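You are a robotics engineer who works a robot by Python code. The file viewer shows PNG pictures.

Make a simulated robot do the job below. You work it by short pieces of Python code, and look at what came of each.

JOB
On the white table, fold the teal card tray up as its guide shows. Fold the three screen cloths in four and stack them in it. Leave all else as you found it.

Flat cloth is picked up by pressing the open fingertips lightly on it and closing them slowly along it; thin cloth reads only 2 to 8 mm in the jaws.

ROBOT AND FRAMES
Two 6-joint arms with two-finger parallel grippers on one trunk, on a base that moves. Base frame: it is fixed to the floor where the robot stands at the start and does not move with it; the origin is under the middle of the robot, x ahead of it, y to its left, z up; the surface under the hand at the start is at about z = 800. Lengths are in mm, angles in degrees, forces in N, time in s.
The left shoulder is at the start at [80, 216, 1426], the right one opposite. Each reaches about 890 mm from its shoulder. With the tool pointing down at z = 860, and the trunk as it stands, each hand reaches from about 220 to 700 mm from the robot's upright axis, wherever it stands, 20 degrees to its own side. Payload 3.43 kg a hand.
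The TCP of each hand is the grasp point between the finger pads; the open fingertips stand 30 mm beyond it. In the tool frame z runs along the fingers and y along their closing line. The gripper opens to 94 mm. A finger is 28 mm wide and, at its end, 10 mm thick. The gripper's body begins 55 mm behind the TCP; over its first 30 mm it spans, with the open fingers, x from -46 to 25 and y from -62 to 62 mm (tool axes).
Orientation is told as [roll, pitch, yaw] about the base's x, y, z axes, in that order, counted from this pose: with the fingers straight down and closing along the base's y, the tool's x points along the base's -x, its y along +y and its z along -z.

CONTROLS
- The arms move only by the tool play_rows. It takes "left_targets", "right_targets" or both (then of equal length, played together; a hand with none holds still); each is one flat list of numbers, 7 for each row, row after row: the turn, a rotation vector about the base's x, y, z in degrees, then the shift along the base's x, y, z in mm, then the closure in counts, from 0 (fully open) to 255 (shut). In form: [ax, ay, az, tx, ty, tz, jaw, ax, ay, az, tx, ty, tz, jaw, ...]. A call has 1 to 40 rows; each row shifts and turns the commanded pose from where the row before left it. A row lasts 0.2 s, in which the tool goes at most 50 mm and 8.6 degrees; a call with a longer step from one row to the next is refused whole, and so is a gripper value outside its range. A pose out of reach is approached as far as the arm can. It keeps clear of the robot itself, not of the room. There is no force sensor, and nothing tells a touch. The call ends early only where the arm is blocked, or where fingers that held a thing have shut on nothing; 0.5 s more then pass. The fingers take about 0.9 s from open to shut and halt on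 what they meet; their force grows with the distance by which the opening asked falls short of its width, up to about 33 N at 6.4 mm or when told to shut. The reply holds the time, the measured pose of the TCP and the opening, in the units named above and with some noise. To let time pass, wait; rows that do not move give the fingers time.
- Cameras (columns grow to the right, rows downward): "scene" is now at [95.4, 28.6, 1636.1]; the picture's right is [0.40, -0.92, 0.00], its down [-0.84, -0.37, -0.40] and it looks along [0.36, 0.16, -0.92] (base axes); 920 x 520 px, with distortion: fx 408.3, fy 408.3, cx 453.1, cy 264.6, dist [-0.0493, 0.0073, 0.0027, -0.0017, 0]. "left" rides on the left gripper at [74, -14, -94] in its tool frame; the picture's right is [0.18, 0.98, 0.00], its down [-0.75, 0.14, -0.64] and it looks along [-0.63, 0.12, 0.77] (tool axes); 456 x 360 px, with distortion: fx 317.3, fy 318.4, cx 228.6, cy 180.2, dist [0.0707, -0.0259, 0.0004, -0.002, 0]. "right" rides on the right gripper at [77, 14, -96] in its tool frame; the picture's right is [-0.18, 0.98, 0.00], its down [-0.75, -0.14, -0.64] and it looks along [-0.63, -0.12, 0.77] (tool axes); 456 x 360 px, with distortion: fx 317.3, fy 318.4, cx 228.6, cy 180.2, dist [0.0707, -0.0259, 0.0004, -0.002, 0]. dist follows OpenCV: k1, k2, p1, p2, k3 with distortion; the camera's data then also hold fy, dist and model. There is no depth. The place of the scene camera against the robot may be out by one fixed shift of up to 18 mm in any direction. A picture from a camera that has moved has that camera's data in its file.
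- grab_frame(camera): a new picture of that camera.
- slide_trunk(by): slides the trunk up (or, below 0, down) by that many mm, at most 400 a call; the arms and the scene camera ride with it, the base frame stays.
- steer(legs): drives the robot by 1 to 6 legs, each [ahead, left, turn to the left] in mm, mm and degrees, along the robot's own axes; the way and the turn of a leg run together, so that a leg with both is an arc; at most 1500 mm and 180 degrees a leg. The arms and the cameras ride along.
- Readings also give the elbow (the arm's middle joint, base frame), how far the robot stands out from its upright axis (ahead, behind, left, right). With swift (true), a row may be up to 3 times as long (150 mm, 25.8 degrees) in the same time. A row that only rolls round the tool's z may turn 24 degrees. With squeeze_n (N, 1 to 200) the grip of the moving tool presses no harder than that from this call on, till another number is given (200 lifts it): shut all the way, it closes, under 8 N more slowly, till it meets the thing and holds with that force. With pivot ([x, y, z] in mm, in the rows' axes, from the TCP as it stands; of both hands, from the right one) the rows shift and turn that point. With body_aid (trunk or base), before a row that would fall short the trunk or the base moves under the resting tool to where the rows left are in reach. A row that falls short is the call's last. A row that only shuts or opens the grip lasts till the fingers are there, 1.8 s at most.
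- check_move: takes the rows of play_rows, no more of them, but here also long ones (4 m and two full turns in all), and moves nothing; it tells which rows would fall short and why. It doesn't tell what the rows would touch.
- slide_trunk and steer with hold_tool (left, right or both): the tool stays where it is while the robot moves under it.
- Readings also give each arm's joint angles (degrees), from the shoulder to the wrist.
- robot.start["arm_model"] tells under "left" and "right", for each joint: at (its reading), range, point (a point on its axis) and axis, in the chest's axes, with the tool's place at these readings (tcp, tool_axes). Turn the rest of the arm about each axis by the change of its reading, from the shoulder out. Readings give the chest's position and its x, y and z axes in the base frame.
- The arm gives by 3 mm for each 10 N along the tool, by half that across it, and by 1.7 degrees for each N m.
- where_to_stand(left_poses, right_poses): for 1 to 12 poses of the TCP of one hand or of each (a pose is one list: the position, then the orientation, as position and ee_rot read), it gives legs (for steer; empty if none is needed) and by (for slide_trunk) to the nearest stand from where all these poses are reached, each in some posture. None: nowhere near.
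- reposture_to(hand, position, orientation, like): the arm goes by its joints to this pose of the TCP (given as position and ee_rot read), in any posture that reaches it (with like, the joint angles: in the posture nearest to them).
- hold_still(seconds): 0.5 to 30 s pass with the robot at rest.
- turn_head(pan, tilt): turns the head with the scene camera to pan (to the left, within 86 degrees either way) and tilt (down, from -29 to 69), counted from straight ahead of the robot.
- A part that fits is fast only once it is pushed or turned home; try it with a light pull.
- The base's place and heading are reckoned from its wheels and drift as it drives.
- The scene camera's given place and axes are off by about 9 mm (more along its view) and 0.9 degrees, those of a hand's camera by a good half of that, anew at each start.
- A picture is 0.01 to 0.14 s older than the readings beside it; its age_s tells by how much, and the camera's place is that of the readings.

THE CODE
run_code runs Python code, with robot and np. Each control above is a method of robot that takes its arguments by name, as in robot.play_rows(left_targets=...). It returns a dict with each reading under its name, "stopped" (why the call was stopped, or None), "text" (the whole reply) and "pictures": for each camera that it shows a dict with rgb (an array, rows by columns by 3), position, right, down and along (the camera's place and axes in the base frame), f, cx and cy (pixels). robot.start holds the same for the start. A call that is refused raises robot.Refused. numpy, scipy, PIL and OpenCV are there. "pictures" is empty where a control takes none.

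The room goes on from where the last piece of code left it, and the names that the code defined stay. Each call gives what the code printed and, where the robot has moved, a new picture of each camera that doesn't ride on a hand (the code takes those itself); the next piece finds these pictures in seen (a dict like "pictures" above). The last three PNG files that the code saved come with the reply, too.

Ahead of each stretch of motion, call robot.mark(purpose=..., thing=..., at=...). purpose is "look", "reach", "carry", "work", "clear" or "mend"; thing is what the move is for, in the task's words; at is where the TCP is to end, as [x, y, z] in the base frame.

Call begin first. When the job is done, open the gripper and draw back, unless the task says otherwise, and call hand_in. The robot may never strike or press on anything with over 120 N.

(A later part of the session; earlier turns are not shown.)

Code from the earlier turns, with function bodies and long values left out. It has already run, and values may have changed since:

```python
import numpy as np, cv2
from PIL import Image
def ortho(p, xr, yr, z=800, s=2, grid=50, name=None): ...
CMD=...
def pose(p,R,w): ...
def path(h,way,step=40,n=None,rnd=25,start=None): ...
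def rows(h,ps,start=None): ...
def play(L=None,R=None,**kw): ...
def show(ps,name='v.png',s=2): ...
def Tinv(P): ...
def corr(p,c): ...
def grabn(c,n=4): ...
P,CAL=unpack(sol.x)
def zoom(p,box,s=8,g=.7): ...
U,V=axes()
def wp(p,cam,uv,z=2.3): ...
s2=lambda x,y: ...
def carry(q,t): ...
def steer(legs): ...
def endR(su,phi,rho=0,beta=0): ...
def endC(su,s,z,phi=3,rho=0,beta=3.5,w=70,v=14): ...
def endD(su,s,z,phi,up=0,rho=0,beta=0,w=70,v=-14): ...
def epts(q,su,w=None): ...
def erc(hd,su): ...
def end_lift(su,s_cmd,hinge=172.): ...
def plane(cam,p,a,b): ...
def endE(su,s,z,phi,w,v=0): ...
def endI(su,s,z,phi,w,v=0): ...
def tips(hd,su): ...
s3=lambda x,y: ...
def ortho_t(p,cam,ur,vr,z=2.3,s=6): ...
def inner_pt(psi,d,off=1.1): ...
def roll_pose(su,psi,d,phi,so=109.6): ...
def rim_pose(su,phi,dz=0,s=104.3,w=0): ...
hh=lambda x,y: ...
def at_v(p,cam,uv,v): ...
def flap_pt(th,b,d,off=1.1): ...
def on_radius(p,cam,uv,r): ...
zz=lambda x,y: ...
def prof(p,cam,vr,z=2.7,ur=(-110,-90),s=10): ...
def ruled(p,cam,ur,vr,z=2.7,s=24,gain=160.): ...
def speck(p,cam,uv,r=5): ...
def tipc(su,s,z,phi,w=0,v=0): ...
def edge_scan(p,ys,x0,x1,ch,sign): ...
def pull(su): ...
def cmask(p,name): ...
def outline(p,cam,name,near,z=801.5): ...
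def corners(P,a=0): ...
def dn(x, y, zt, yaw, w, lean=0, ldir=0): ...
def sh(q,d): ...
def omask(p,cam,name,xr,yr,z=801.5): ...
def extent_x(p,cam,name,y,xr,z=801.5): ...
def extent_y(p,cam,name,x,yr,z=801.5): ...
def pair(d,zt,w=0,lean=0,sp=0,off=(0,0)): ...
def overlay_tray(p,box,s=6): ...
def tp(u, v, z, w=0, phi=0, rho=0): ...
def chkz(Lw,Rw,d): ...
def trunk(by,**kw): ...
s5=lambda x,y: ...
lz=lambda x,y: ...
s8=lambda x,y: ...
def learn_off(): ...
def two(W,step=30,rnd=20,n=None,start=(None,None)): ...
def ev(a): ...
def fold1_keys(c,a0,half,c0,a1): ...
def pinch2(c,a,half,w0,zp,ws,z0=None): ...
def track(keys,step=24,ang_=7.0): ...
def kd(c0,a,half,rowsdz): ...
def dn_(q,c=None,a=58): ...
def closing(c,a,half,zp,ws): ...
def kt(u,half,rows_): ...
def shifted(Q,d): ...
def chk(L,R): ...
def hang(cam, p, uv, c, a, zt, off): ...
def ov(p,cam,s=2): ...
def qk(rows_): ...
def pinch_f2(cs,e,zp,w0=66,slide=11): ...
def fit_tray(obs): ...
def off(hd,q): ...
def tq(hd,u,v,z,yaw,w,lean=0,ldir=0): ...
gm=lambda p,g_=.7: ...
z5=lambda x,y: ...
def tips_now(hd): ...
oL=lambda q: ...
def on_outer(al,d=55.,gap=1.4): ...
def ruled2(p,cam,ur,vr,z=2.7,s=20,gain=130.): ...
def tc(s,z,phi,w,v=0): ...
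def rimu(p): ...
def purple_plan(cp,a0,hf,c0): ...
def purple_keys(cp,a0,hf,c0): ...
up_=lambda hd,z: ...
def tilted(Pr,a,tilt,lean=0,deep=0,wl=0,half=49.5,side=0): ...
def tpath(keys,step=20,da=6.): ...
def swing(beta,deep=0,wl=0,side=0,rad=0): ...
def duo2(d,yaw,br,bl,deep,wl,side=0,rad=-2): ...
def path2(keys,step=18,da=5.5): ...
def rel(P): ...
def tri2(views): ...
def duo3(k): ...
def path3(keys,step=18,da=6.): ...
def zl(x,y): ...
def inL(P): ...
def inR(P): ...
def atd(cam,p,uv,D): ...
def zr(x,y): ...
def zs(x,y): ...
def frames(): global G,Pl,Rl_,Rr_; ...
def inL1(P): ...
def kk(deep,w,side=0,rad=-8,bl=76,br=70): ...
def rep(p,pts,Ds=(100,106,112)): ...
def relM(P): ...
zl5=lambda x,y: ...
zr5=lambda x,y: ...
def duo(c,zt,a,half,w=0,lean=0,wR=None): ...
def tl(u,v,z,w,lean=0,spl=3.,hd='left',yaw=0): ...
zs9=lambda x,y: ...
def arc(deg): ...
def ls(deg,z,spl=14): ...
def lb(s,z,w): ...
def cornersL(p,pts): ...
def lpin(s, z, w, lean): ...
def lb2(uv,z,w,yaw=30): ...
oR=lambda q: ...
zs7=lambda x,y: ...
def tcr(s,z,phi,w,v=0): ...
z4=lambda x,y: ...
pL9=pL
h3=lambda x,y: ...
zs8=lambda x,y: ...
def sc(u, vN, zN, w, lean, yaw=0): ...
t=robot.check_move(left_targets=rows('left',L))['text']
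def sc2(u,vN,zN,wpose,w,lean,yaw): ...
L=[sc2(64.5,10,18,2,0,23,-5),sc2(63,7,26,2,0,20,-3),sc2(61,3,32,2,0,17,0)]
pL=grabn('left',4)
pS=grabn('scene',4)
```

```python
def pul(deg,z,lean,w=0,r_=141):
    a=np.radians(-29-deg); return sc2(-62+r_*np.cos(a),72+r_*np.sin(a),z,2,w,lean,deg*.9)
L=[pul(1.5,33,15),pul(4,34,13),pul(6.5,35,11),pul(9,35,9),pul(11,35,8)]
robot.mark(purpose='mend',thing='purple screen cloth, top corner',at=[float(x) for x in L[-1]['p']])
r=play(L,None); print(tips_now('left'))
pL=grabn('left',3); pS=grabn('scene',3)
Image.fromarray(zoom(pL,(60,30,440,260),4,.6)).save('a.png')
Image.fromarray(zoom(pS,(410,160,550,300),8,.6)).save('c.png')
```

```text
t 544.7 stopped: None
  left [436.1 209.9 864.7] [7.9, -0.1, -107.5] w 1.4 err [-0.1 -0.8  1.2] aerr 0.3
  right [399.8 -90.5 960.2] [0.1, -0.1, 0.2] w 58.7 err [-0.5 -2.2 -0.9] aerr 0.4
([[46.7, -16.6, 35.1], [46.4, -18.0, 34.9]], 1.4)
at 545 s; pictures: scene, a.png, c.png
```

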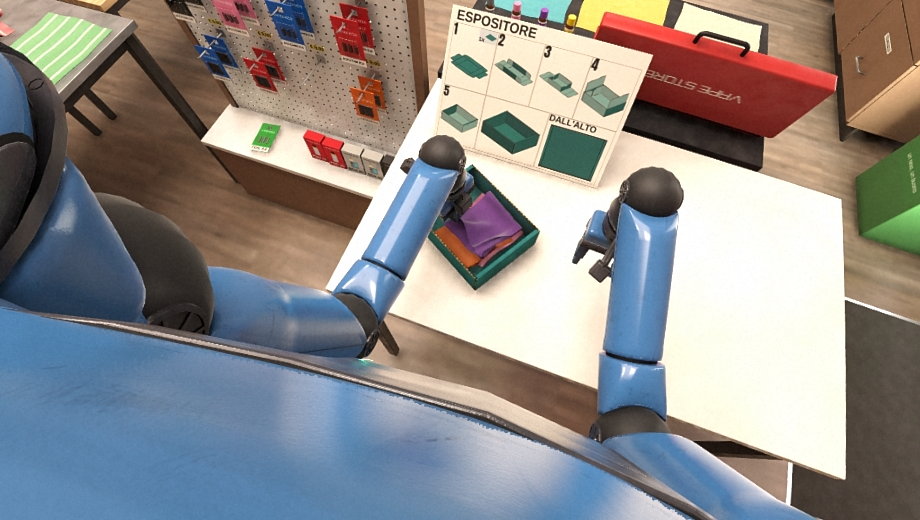

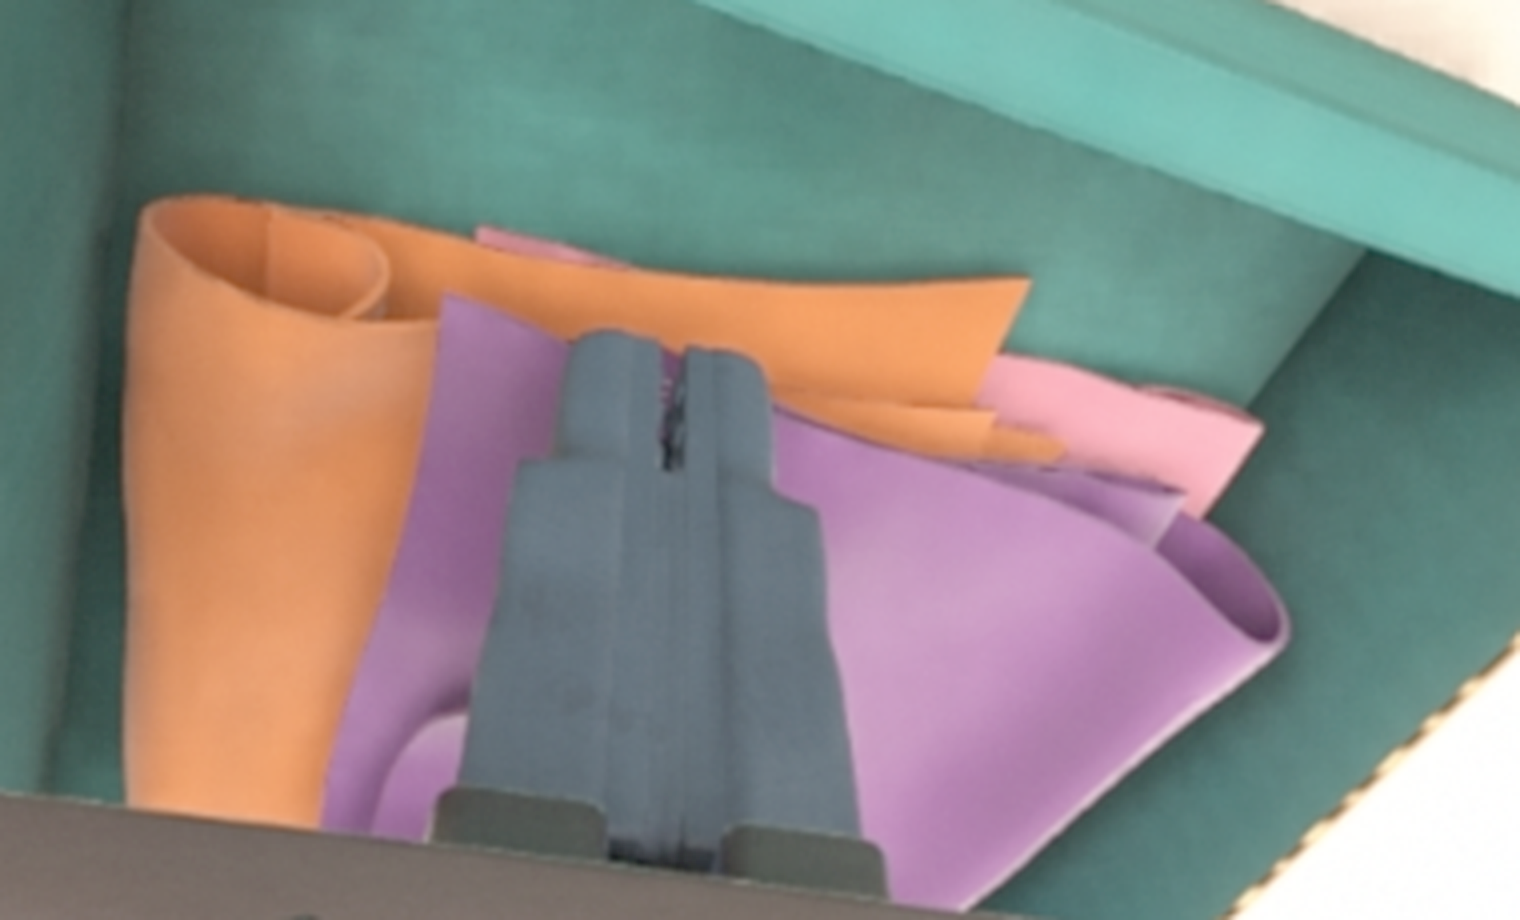

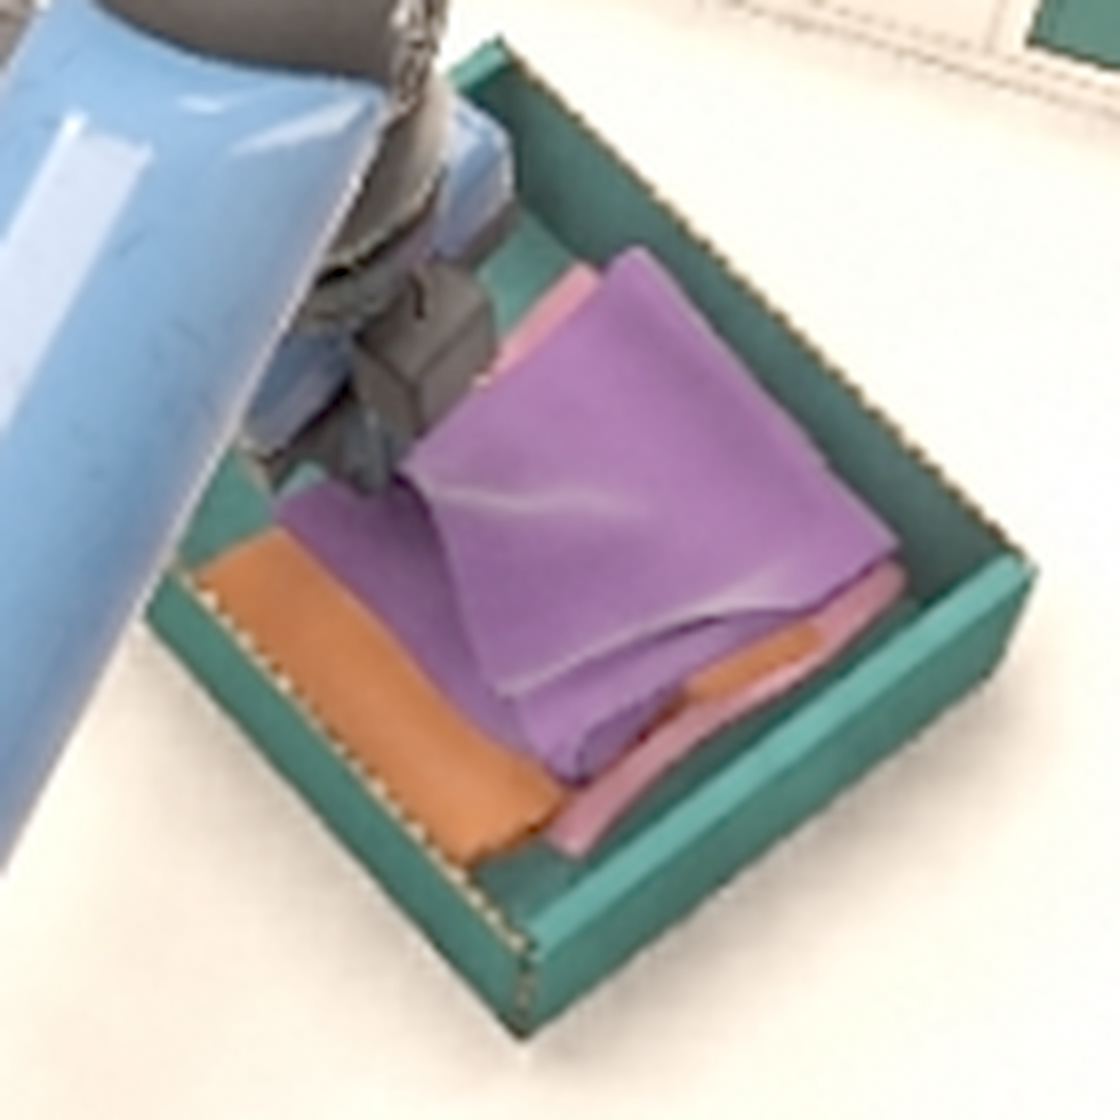

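```python
L=[pul(13,35,7,0,142),pul(15.5,34,5,0,143),pul(17.5,32,2,0,143),pul(18,29,0,0,143)]
r=play(L,None); print(tips_now('left'))
pLa=grabn('left',2); pSa=grabn('scene',3)
q=L[-1]; y=q['R'][:,1]
L=[pose(q['p']-3*y,q['R'],18),pose(q['p']-6*y+[0,0,3],q['R'],18),pose(q['p']-7*y+[0,0,16],q['R'],20),pose(q['p']-7*y+[0,0,40],q['R'],30),pose(q['p']-7*y+8*U+[0,0,62],q['R'],40)]
robot.mark(purpose='clear',thing='purple screen cloth',at=[float(x) for x in L[-1]['p']])
r=play(L,None); print(tips_now('left'))
pL=grabn('left',4); pS=grabn('scene',4)
Image.fromarray(zoom(pL,(60,20,440,260),4,.6)).save('a.png')
Image.fromarray(np.hstack([zoom(p,(410,160,550,300),6,.6) for p in (pSa,pS)])).save('c.png')
```

```text
t 545.9 stopped: None
  left [422.8 206.  859.6] [-0.2, 0.0, -101.3] w 1.4 err [-0.2 -0.6  2. ] aerr 0.4
  right [400.  -90.4 960.1] [0.1, -0.1, 0.2] w 58.7 err [-0.3 -2.1 -1. ] aerr 0.4
([[36.5, -30.8, 29.6], [36.1, -32.2, 29.6]], 1.4)
t 547.3 stopped: None
  left [419.2 215.1 921.1] [0.0, 0.0, -100.9] w 40.0 err [-0.6 -0.   1.5] aerr 0.6
  right [399.8 -90.3 960.2] [0.1, -0.1, 0.2] w 58.7 err [-0.5 -2.  -0.9] aerr 0.4
([[48.4, -19.6, 91.1], [37.2, -58.0, 91.1]], 40.0)
at 547 s; pictures: scene, a.png, c.png
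```

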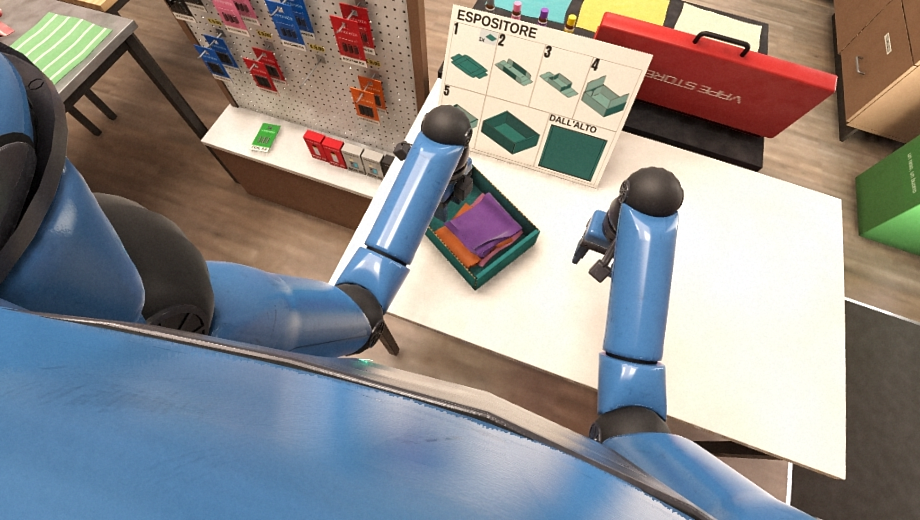

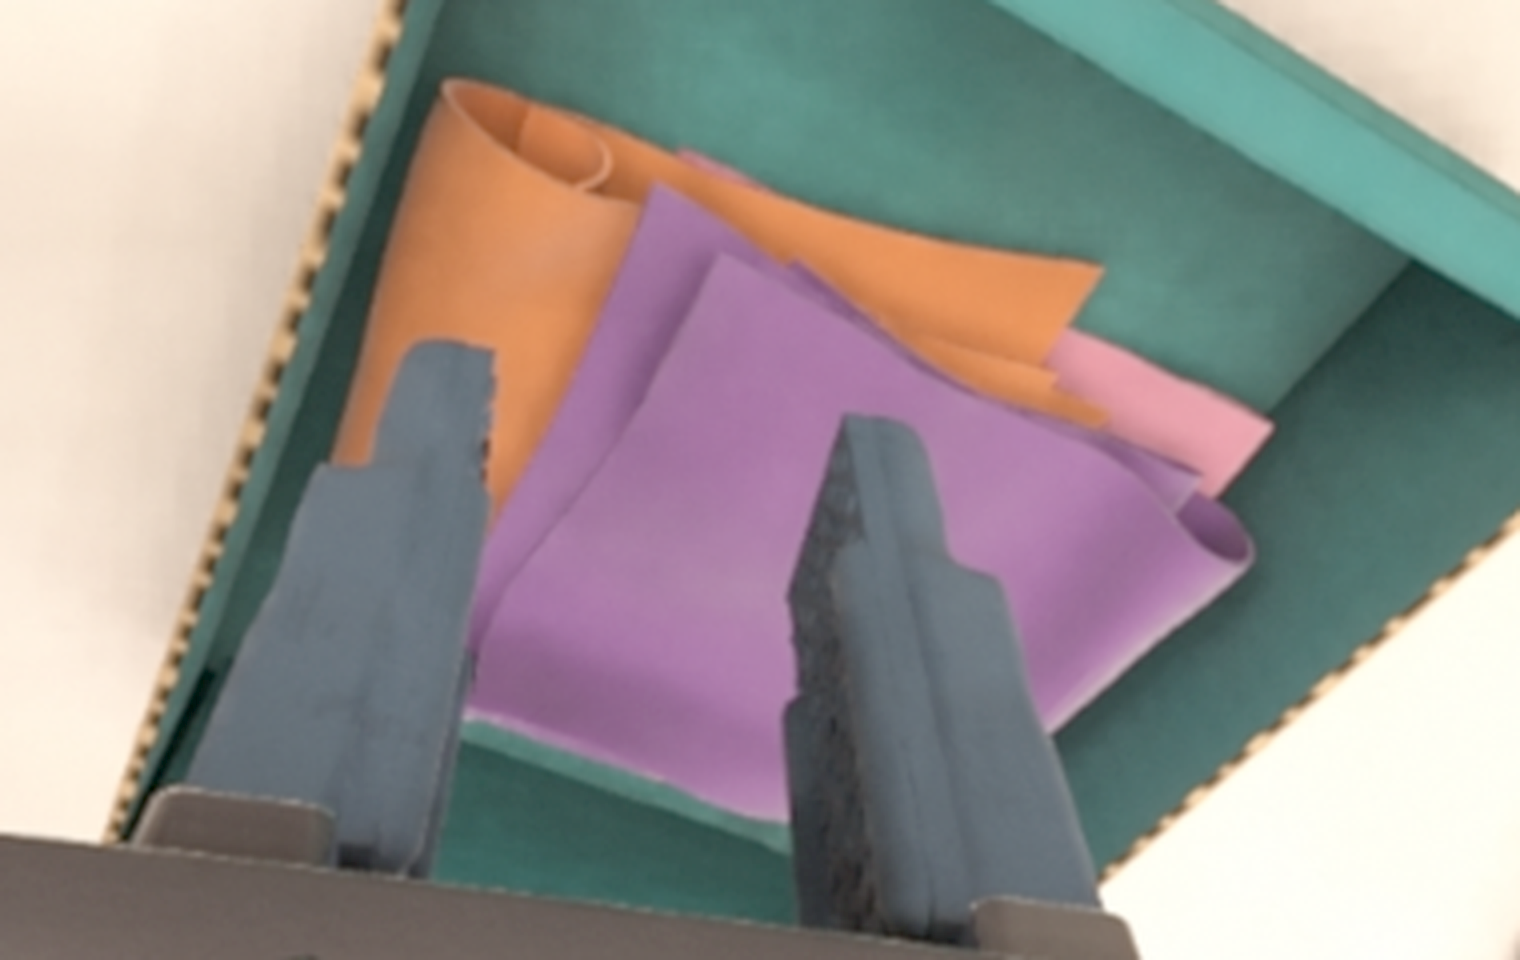

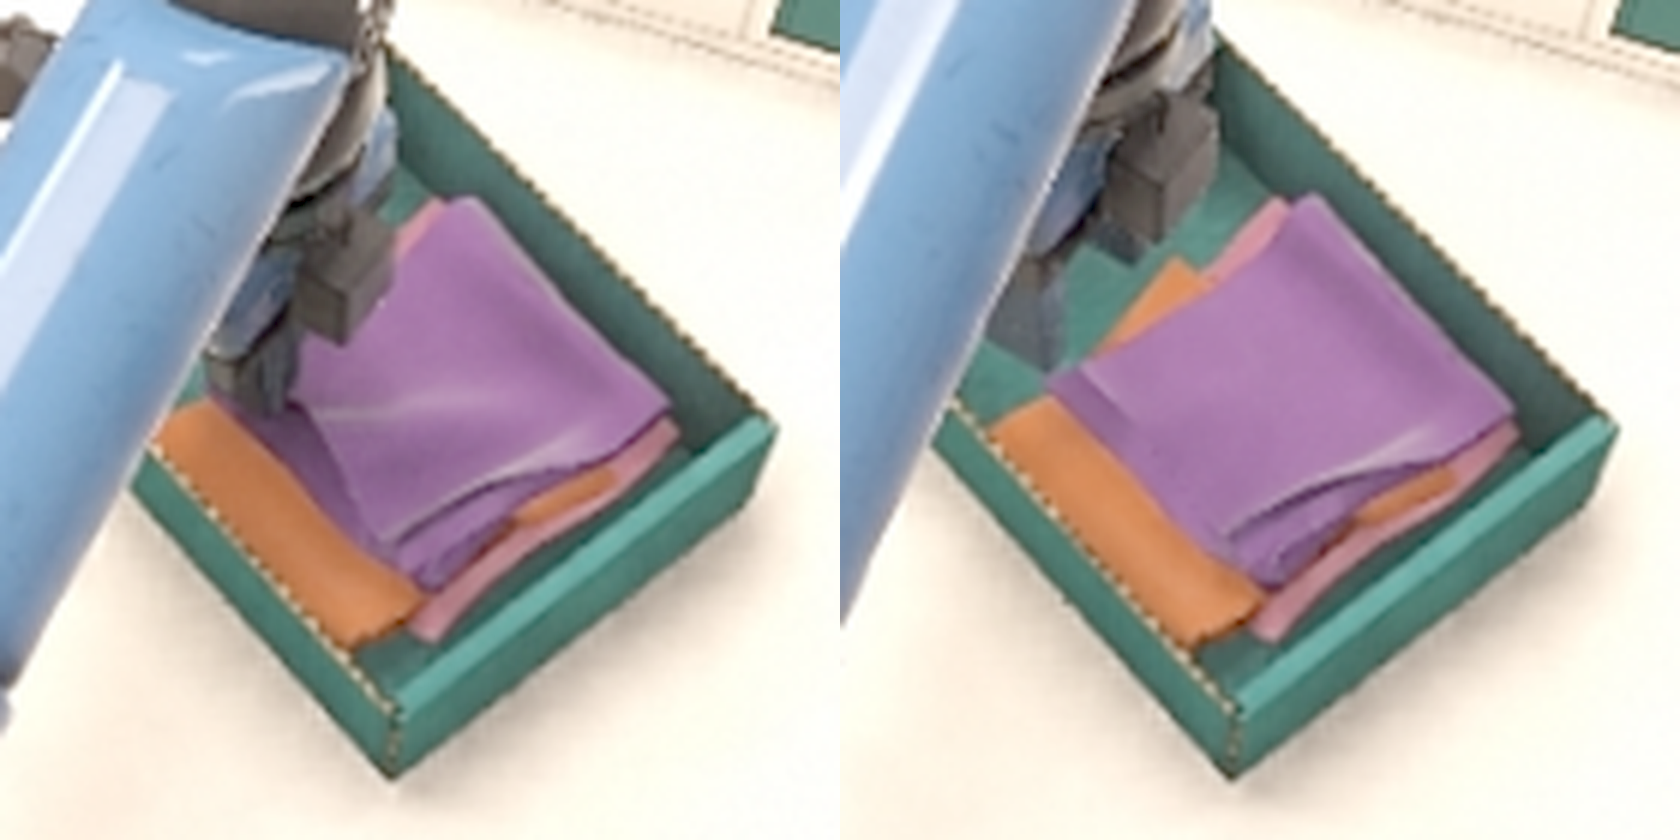

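```python
pL=grabn('left',6); pS=grabn('scene',8)
z4=lambda x,y:(60+x/4-.5,20+y/4-.5); zs6=lambda x,y:(410+(x-840)/6-.5,160+y/6-.5)
for nm,(a,b) in dict(top=((722,253),(1081,362)),nearI=((655,183),(1046,381)),apex=((1243,562),(1310,193)),pinkF=((1273,427),(1276,198)),or1=((1104,268),(1173,256))).items():
    P,e=tri2([('left',pL,z4(*a)),('scene',pS,zs6(*b))]); print(nm,Tinv(P).round(),round(e,1))
print('bottom',Tinv(wp(pL,'left',z4(795,262),17)).round(),'inner ridge',Tinv(wp(pL,'left',z4(1200,476),27)).round())
for nm,b,z in (('centre',(1513,410),25),('nearFold',(1275,585),25),('ridge1',(1225,532),40),('orNR',(1192,645),20),('orNL',(990,425),20),('pinkNR',(1272,640),8),('pinkFR',(1520,432),12)): print(nm,Tinv(wp(pS,'scene',zs6(*b),z)).round())
o=ortho(corr(pS,CAL['scene']),(300,570),(30,300),825,4,25,'o.png')
Image.fromarray(zoom(pL,(60,20,440,260),4,.6)).save('a.png')
```

```text
top [ 47. -30.  29.] 0.6
nearI [ 51. -44.  25.] 0.7
apex [44. 79. 40.] 1.2
pinkF [60. 79. 18.] 0.5
or1 [69. 34. 11.] 0.0
bottom [ 47. -16.  17.] inner ridge [49. 67. 27.]
centre [-67.  84.  25.]
nearFold [-65. -31.  25.]
ridge1 [-43. -37.  40.]
orNR [-63. -68.  20.]
orNL [ 51. -69.  20.]
pinkNR [-76. -40.   8.]
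pinkFR [-72.  86.  12.]
at 547 s; pictures: o.png, a.png
```

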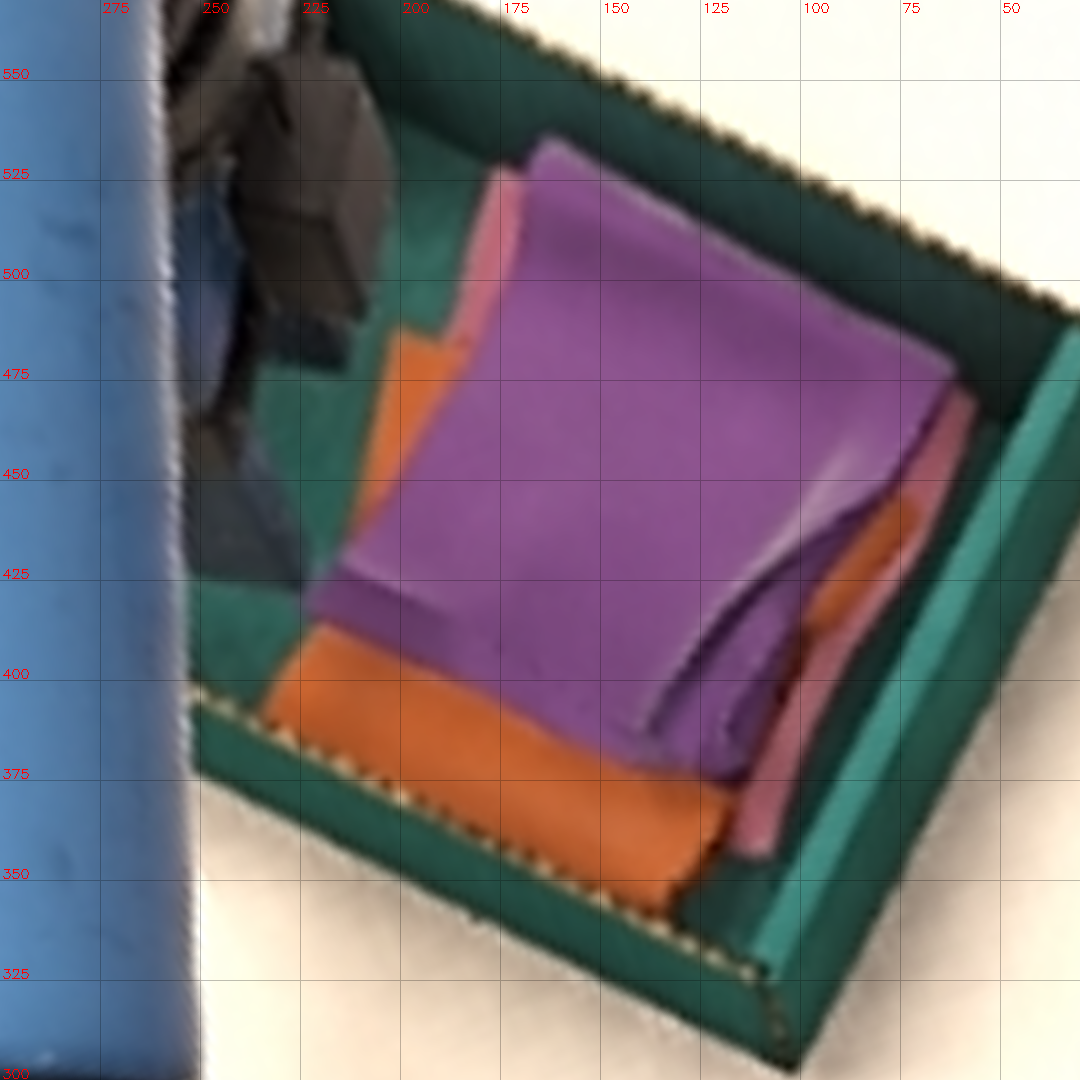

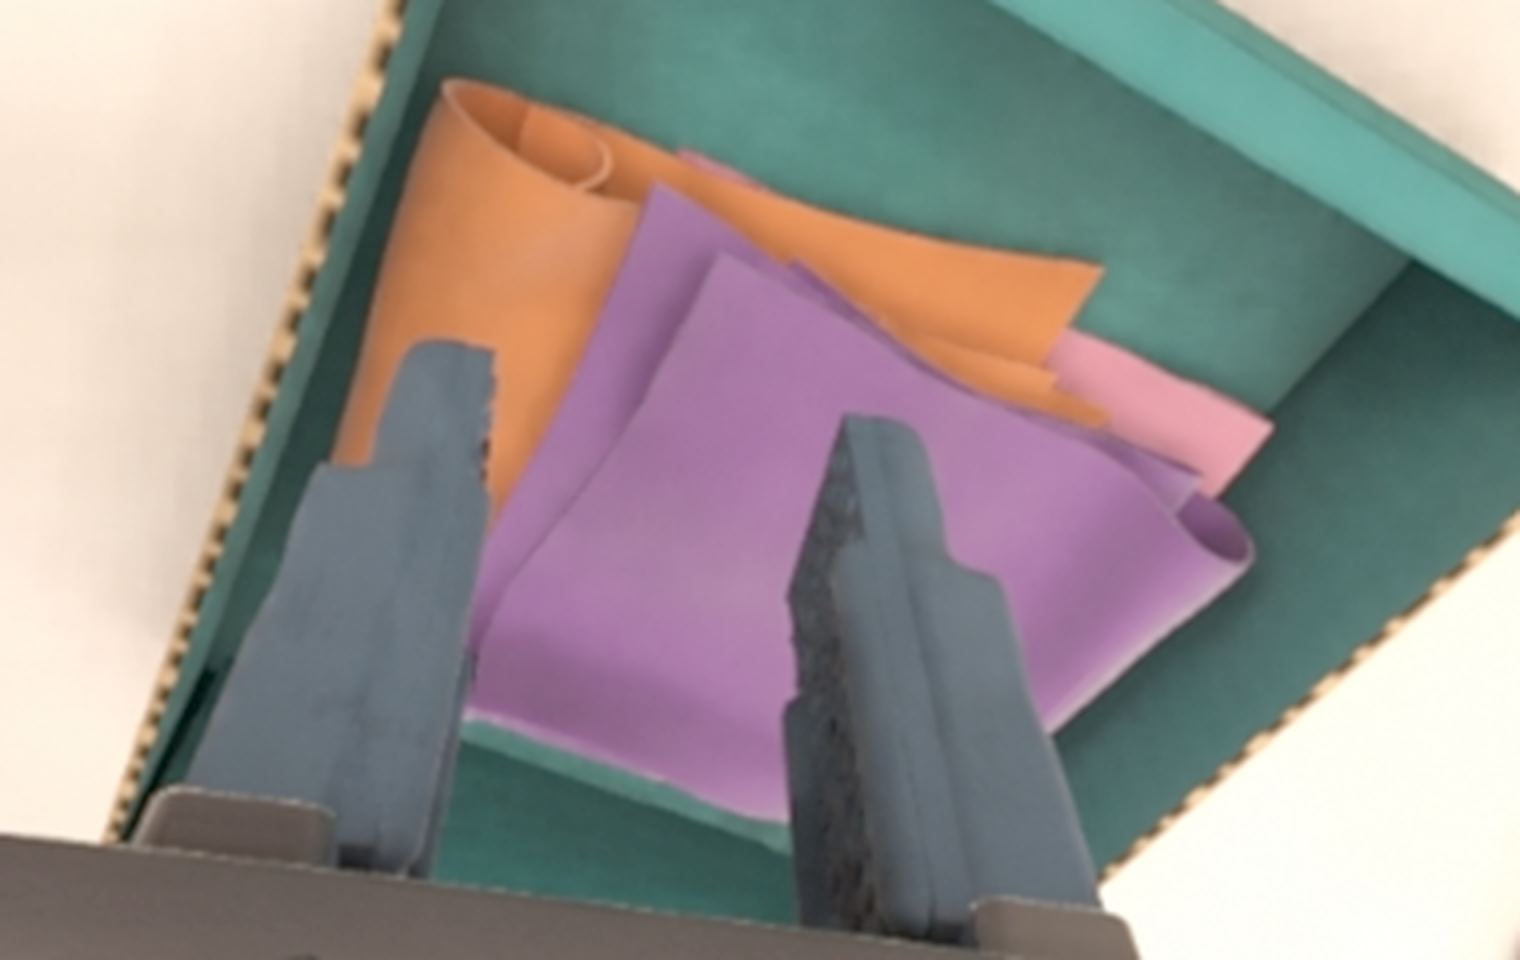

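```python
Lw=[oL(dn(405,245,935,-98,75)),oL(dn(350,330,975,-90,94,8,180))]
Rw=[oR(dn(365,-150,975,0,94,6,180))]
L=path('left',Lw,step=28,rnd=25); R=path('right',Rw,n=len(L))
t=chk(L,R); print(t,len(L))
if 'every row' in t:
    robot.mark(purpose='clear',thing='teal card tray with the three screen cloths',at=[float(x) for x in L[-1]['p']])
    r=play(L,R); print([k for k in r if 'reach' in k])
    pS=grabn('scene',10); pL=grabn('left',5); pR=grabn('right',5)
    Image.fromarray(zoom(pS,(400,155,555,300),8,.55)).save('c.png'); show([gm(pL),gm(pR)],'h.png',2)
    Image.fromarray(np.hstack([zoom(robot.start['pictures']['scene'],(400,15,660,215),3,.9),zoom(pS,(420,0,680,200),3,.9)])).save('g.png')
```

```text
right hand would fall short: row 5, 7 (row 5: joint 5 at its end (1 is at the shoulder); short by 8.0 mm and 0.0 degrees; the last pose is in reach with the trunk moved by 50.0 mm; with body_aid the robot looks for a place from which the rows are in reach) 7
at 547 s; pictures: scene
```

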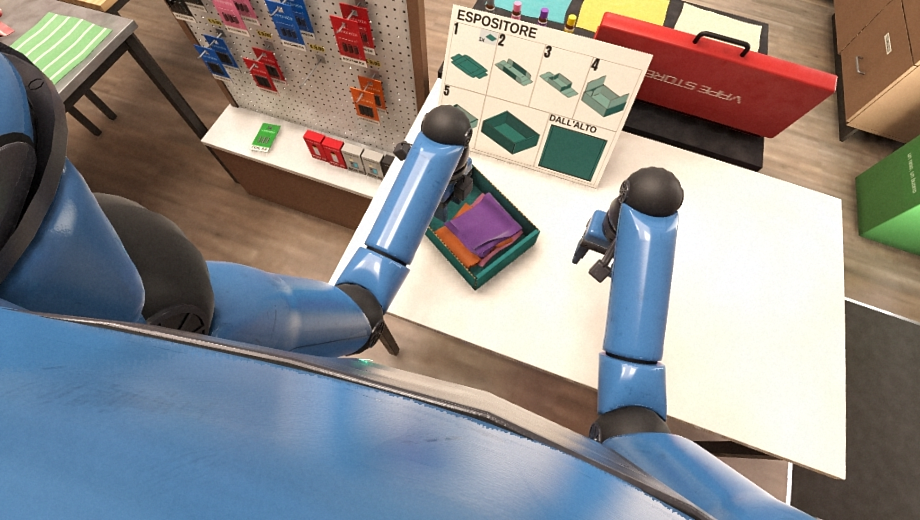

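```python
Lw=[oL(dn(408,245,935,-98,75,3,180)),oL(dn(365,335,970,-90,94,12,180))]
L=path('left',Lw,step=28,rnd=25); R=[pose(CMD['right']['p'],CMD['right']['R'],94)]*len(L)
t=chk(L,R); print(t,len(L))
if 'every row' in t:
    robot.mark(purpose='clear',thing='teal card tray with the three screen cloths',at=[float(x) for x in L[-1]['p']])
    r=play(L,R); print([k for k in r if 'reach' in k])
    pS=grabn('scene',10); pL=grabn('left',5); pR=grabn('right',5)
    Image.fromarray(zoom(pS,(400,155,555,300),8,.55)).save('c.png'); show([gm(pL),gm(pR)],'h.png',2)
    Image.fromarray(np.hstack([zoom(robot.start['pictures']['scene'],(400,15,660,215),3,.9),zoom(pS,(420,0,680,200),3,.9)])).save('g.png')
```

```text
every row is in reach 7
t 549.2 stopped: None
  left [359.6 335.5 999.5] [11.7, -0.2, -90.2] w 94.0 err [ 0.2 -0.5  1.5] aerr 0.4
  right [399.4 -90.6 960.4] [0.1, -0.1, 0.2] w 93.6 err [-0.9 -2.3 -0.7] aerr 0.4
[]
at 549 s; pictures: scene, c.png, h.png, g.png
```

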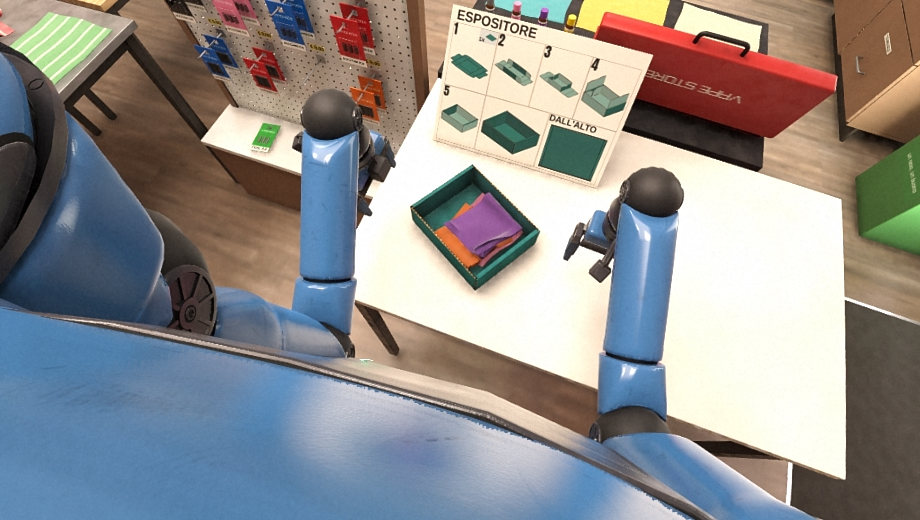

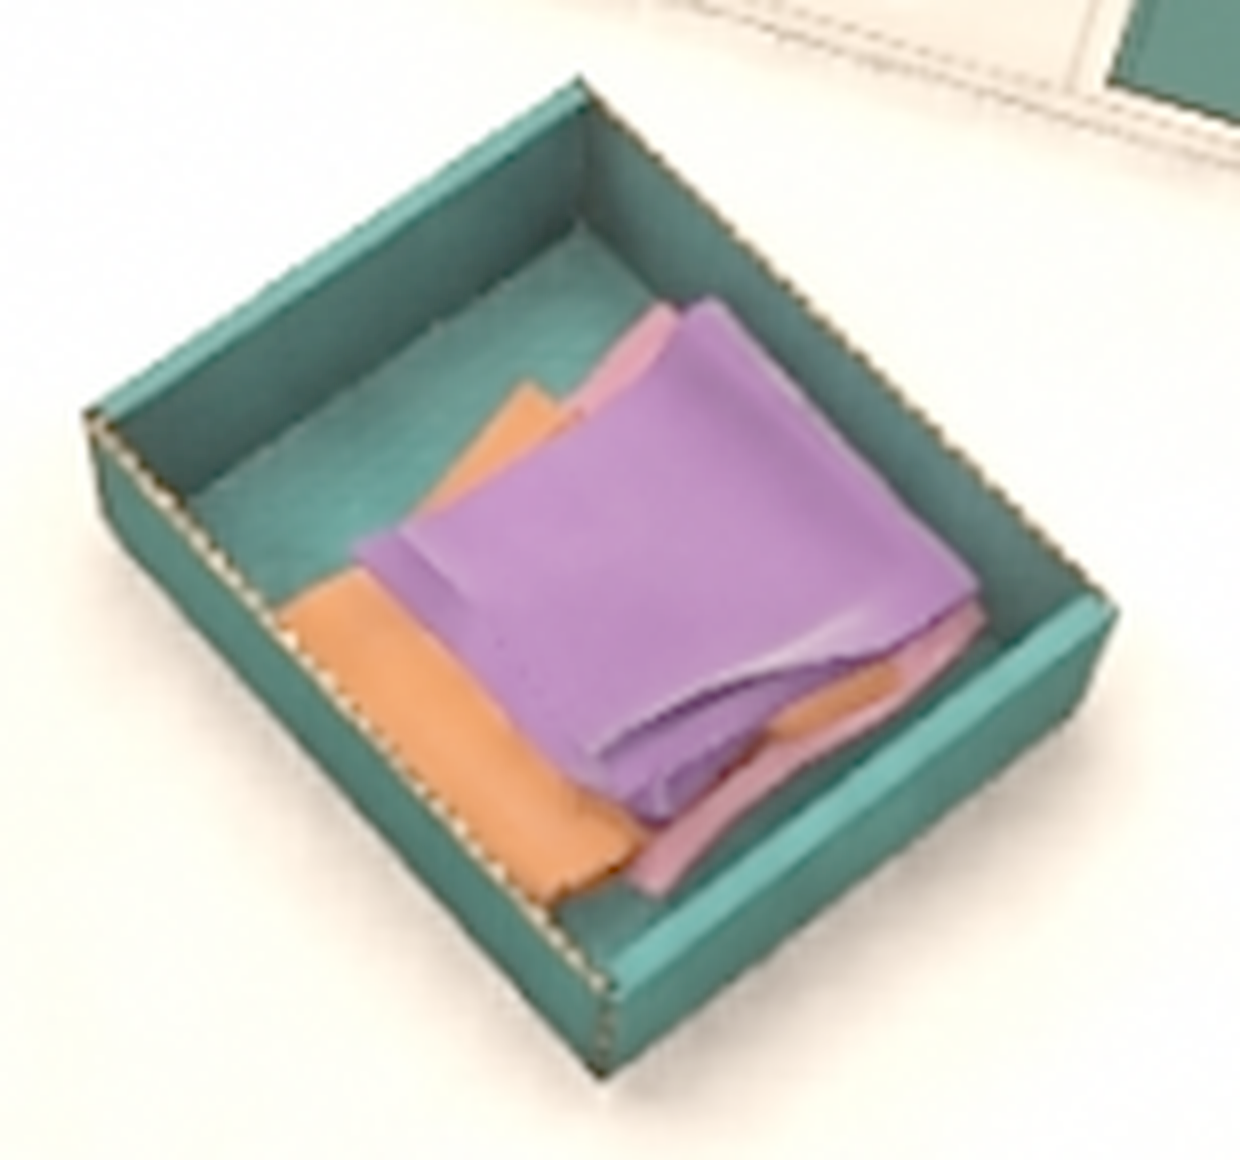

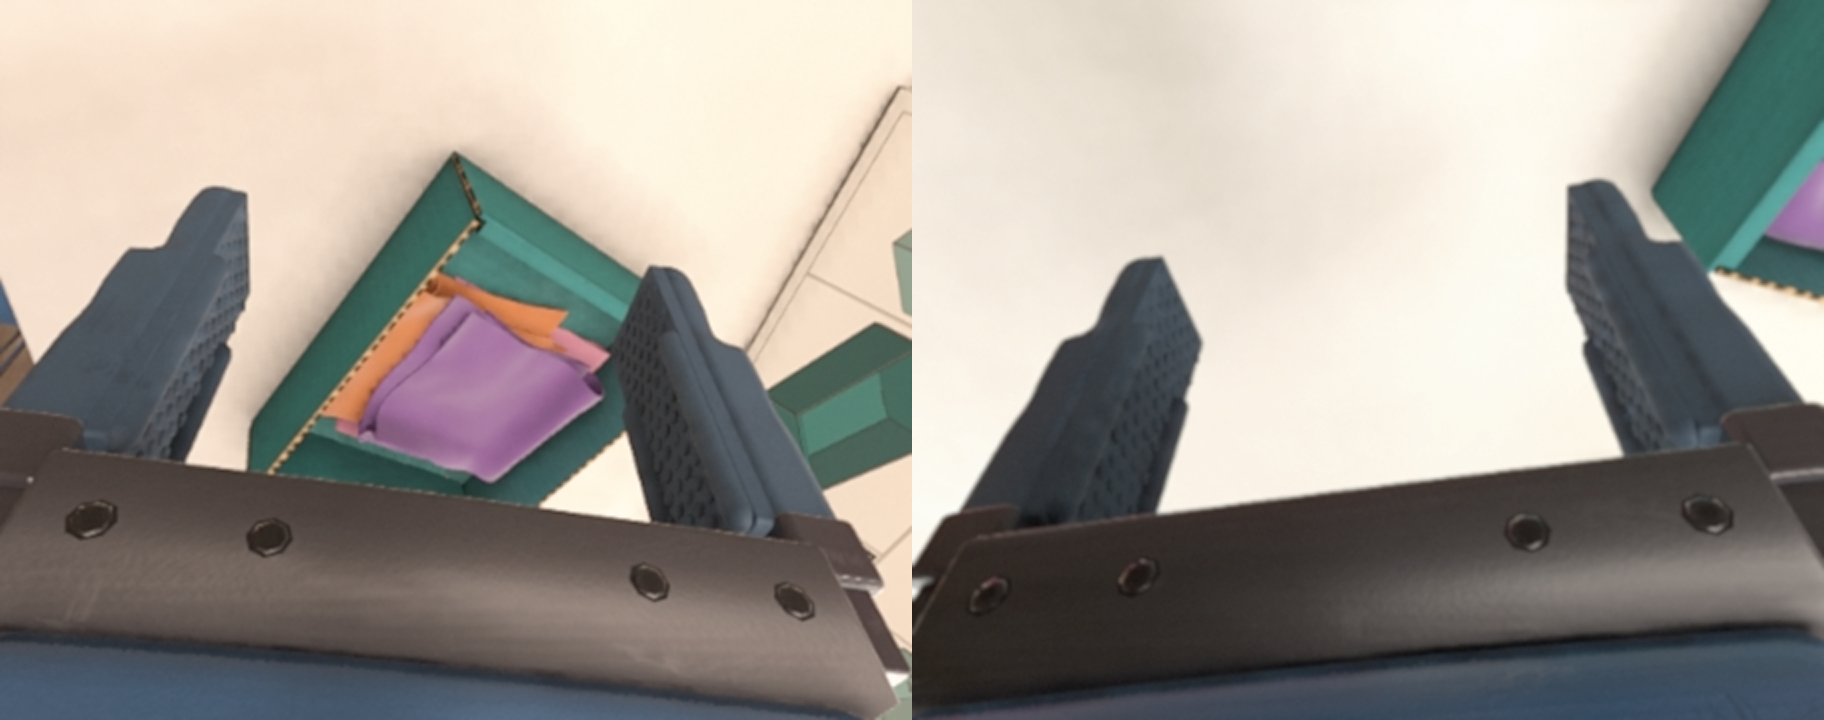

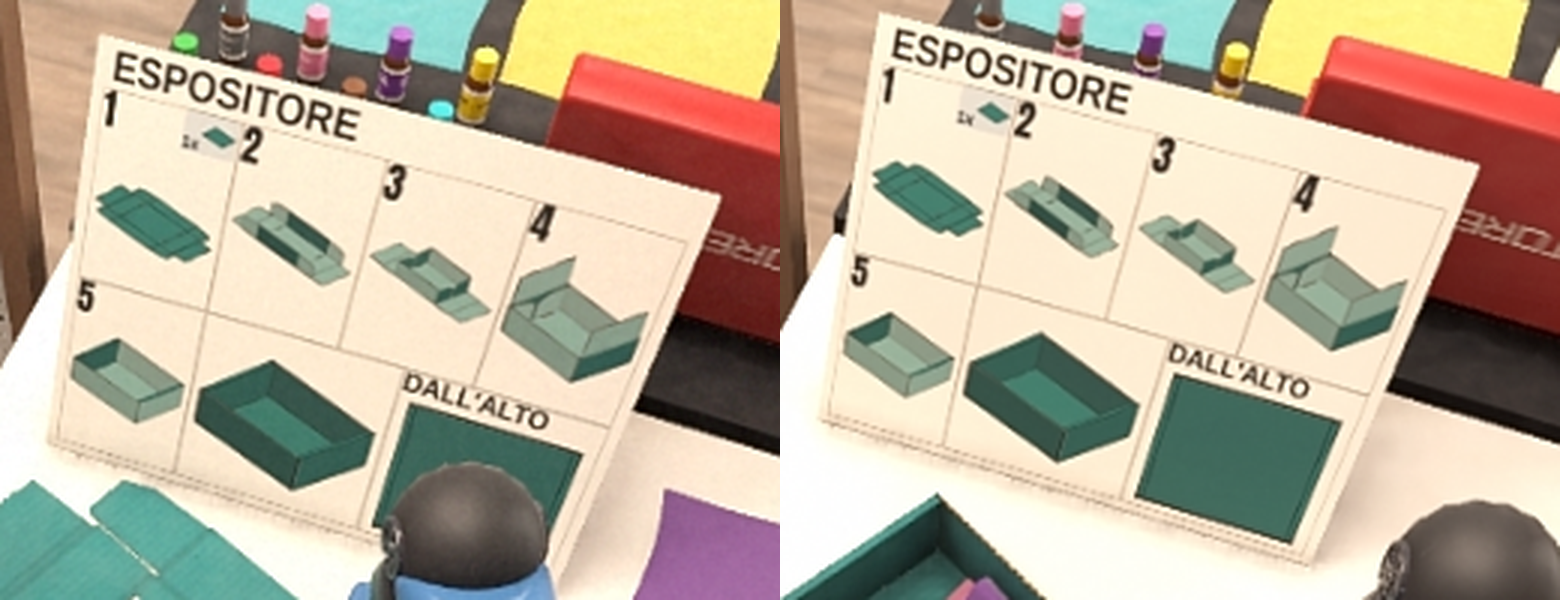

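```python
from PIL import Image
for cam in ["scene","left","right"]:
    r = robot.grab_frame(camera=cam)
    p = r["pictures"][cam]
    im = Image.fromarray(np.asarray(p["rgb"]).astype(np.uint8))
    im = im.resize((im.width*2, im.height*2), Image.LANCZOS)
    im.save(f"final_{cam}.png")
print(r["text"])
```

```text
taken
at 549 s; pictures: final_scene.png, final_left.png, final_right.png
```

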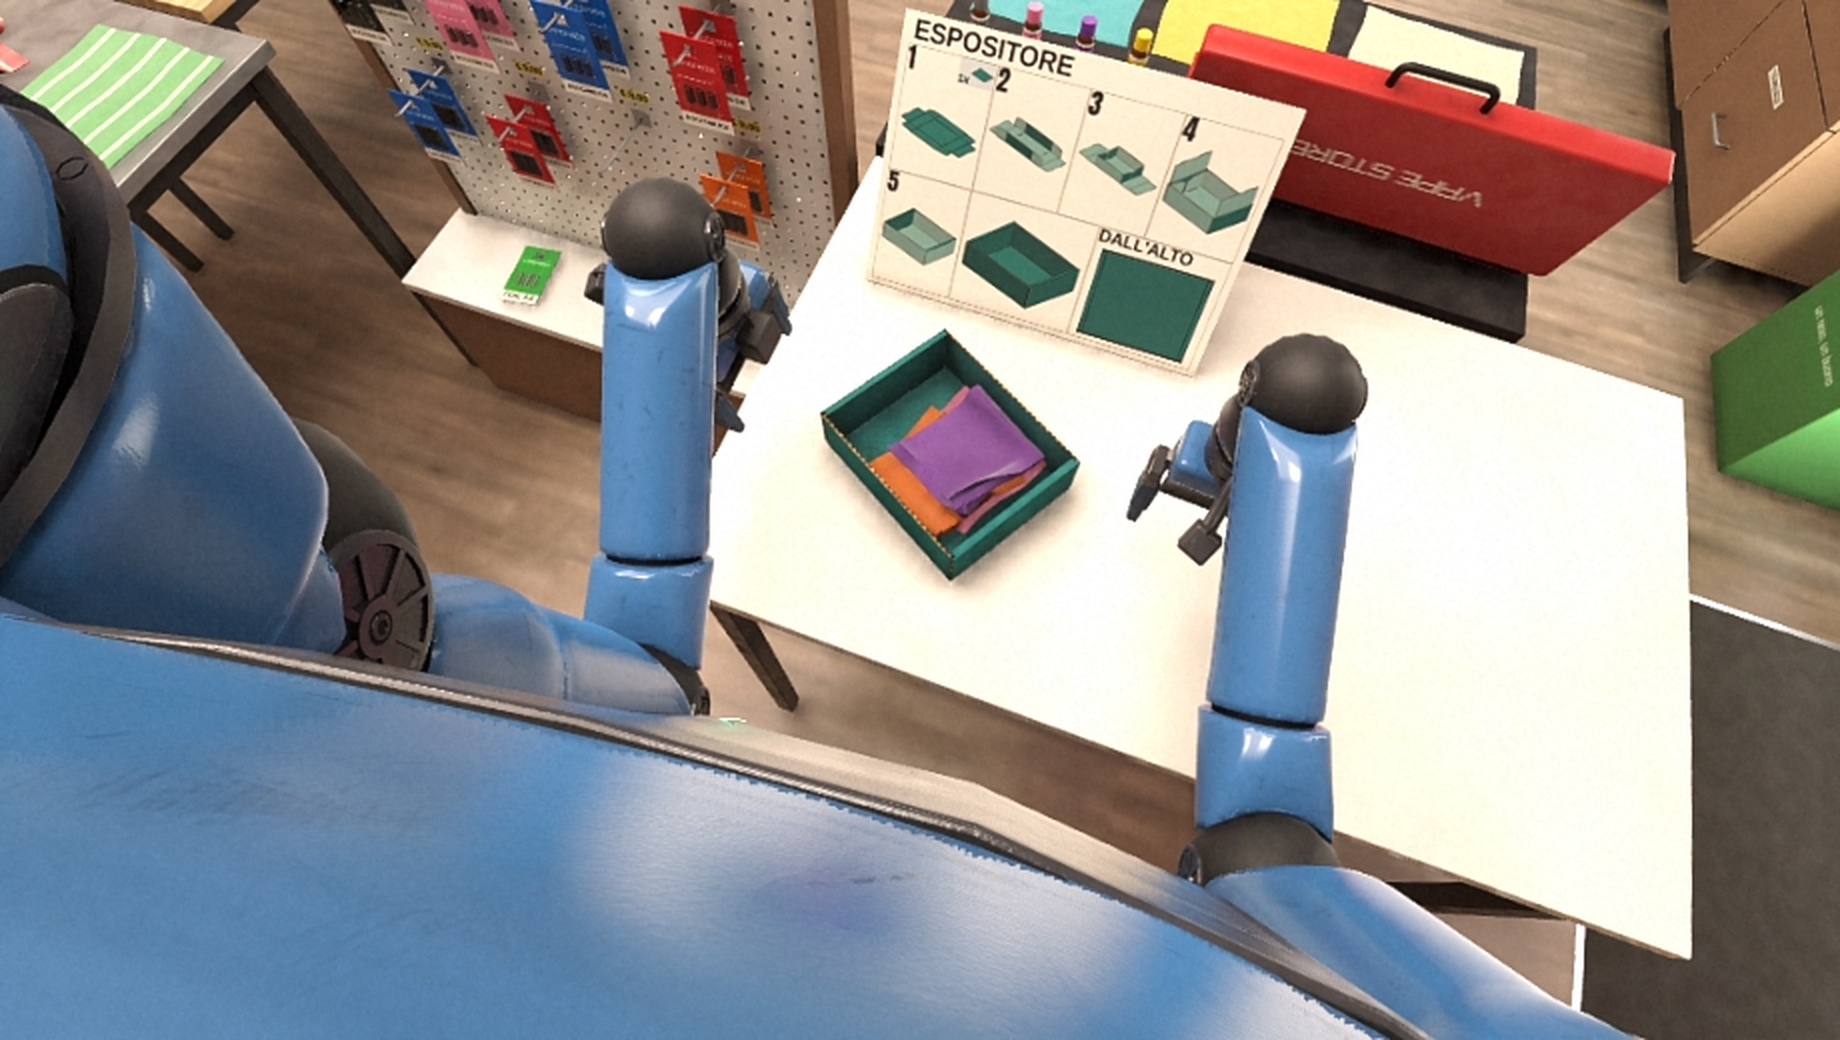

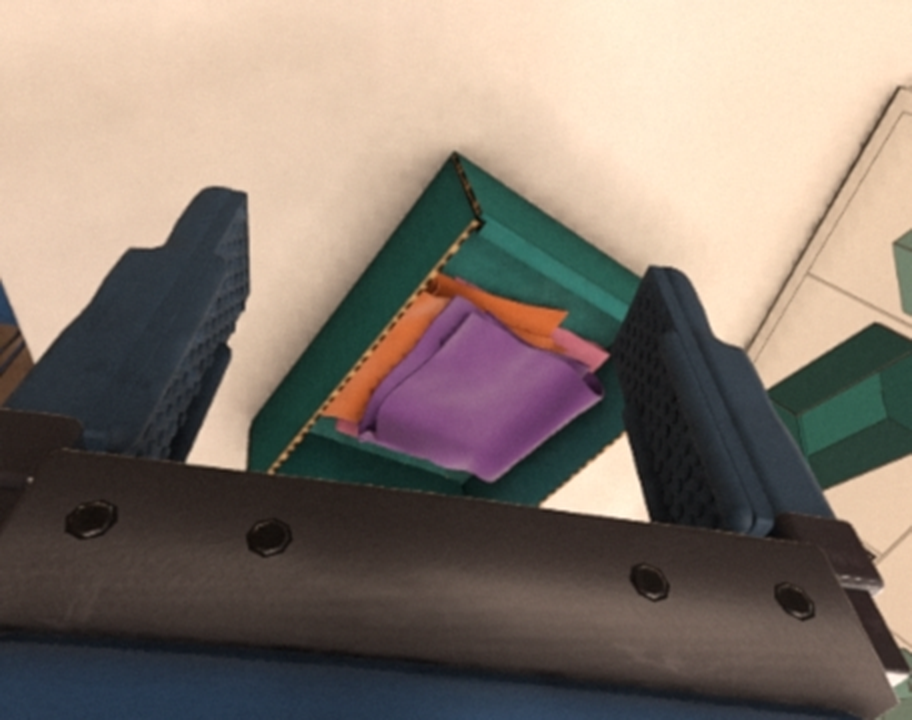

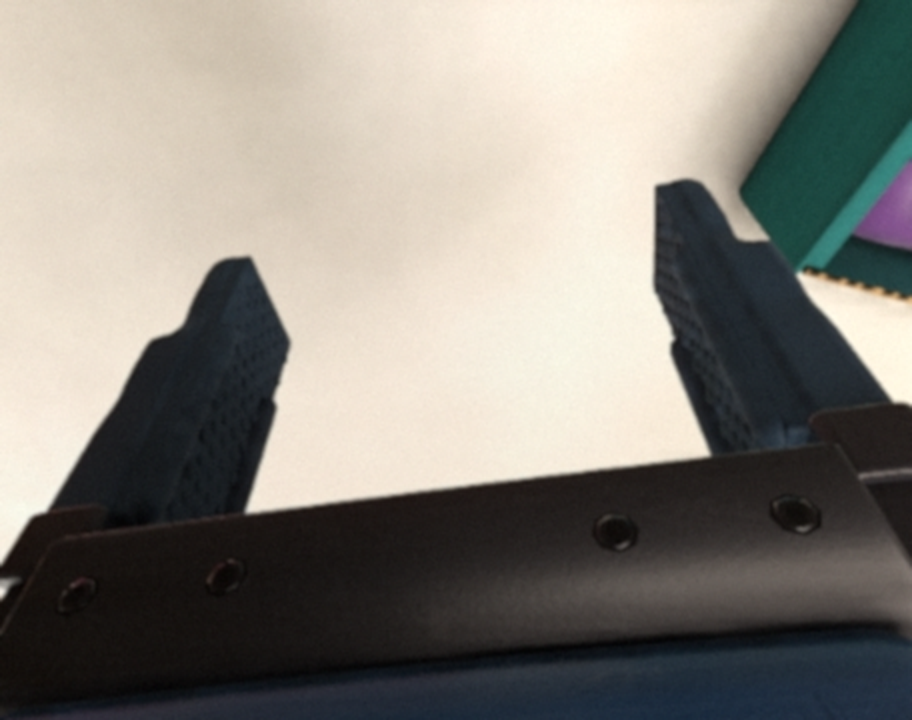

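Request:
hand_in()

```text
Handed in.
```

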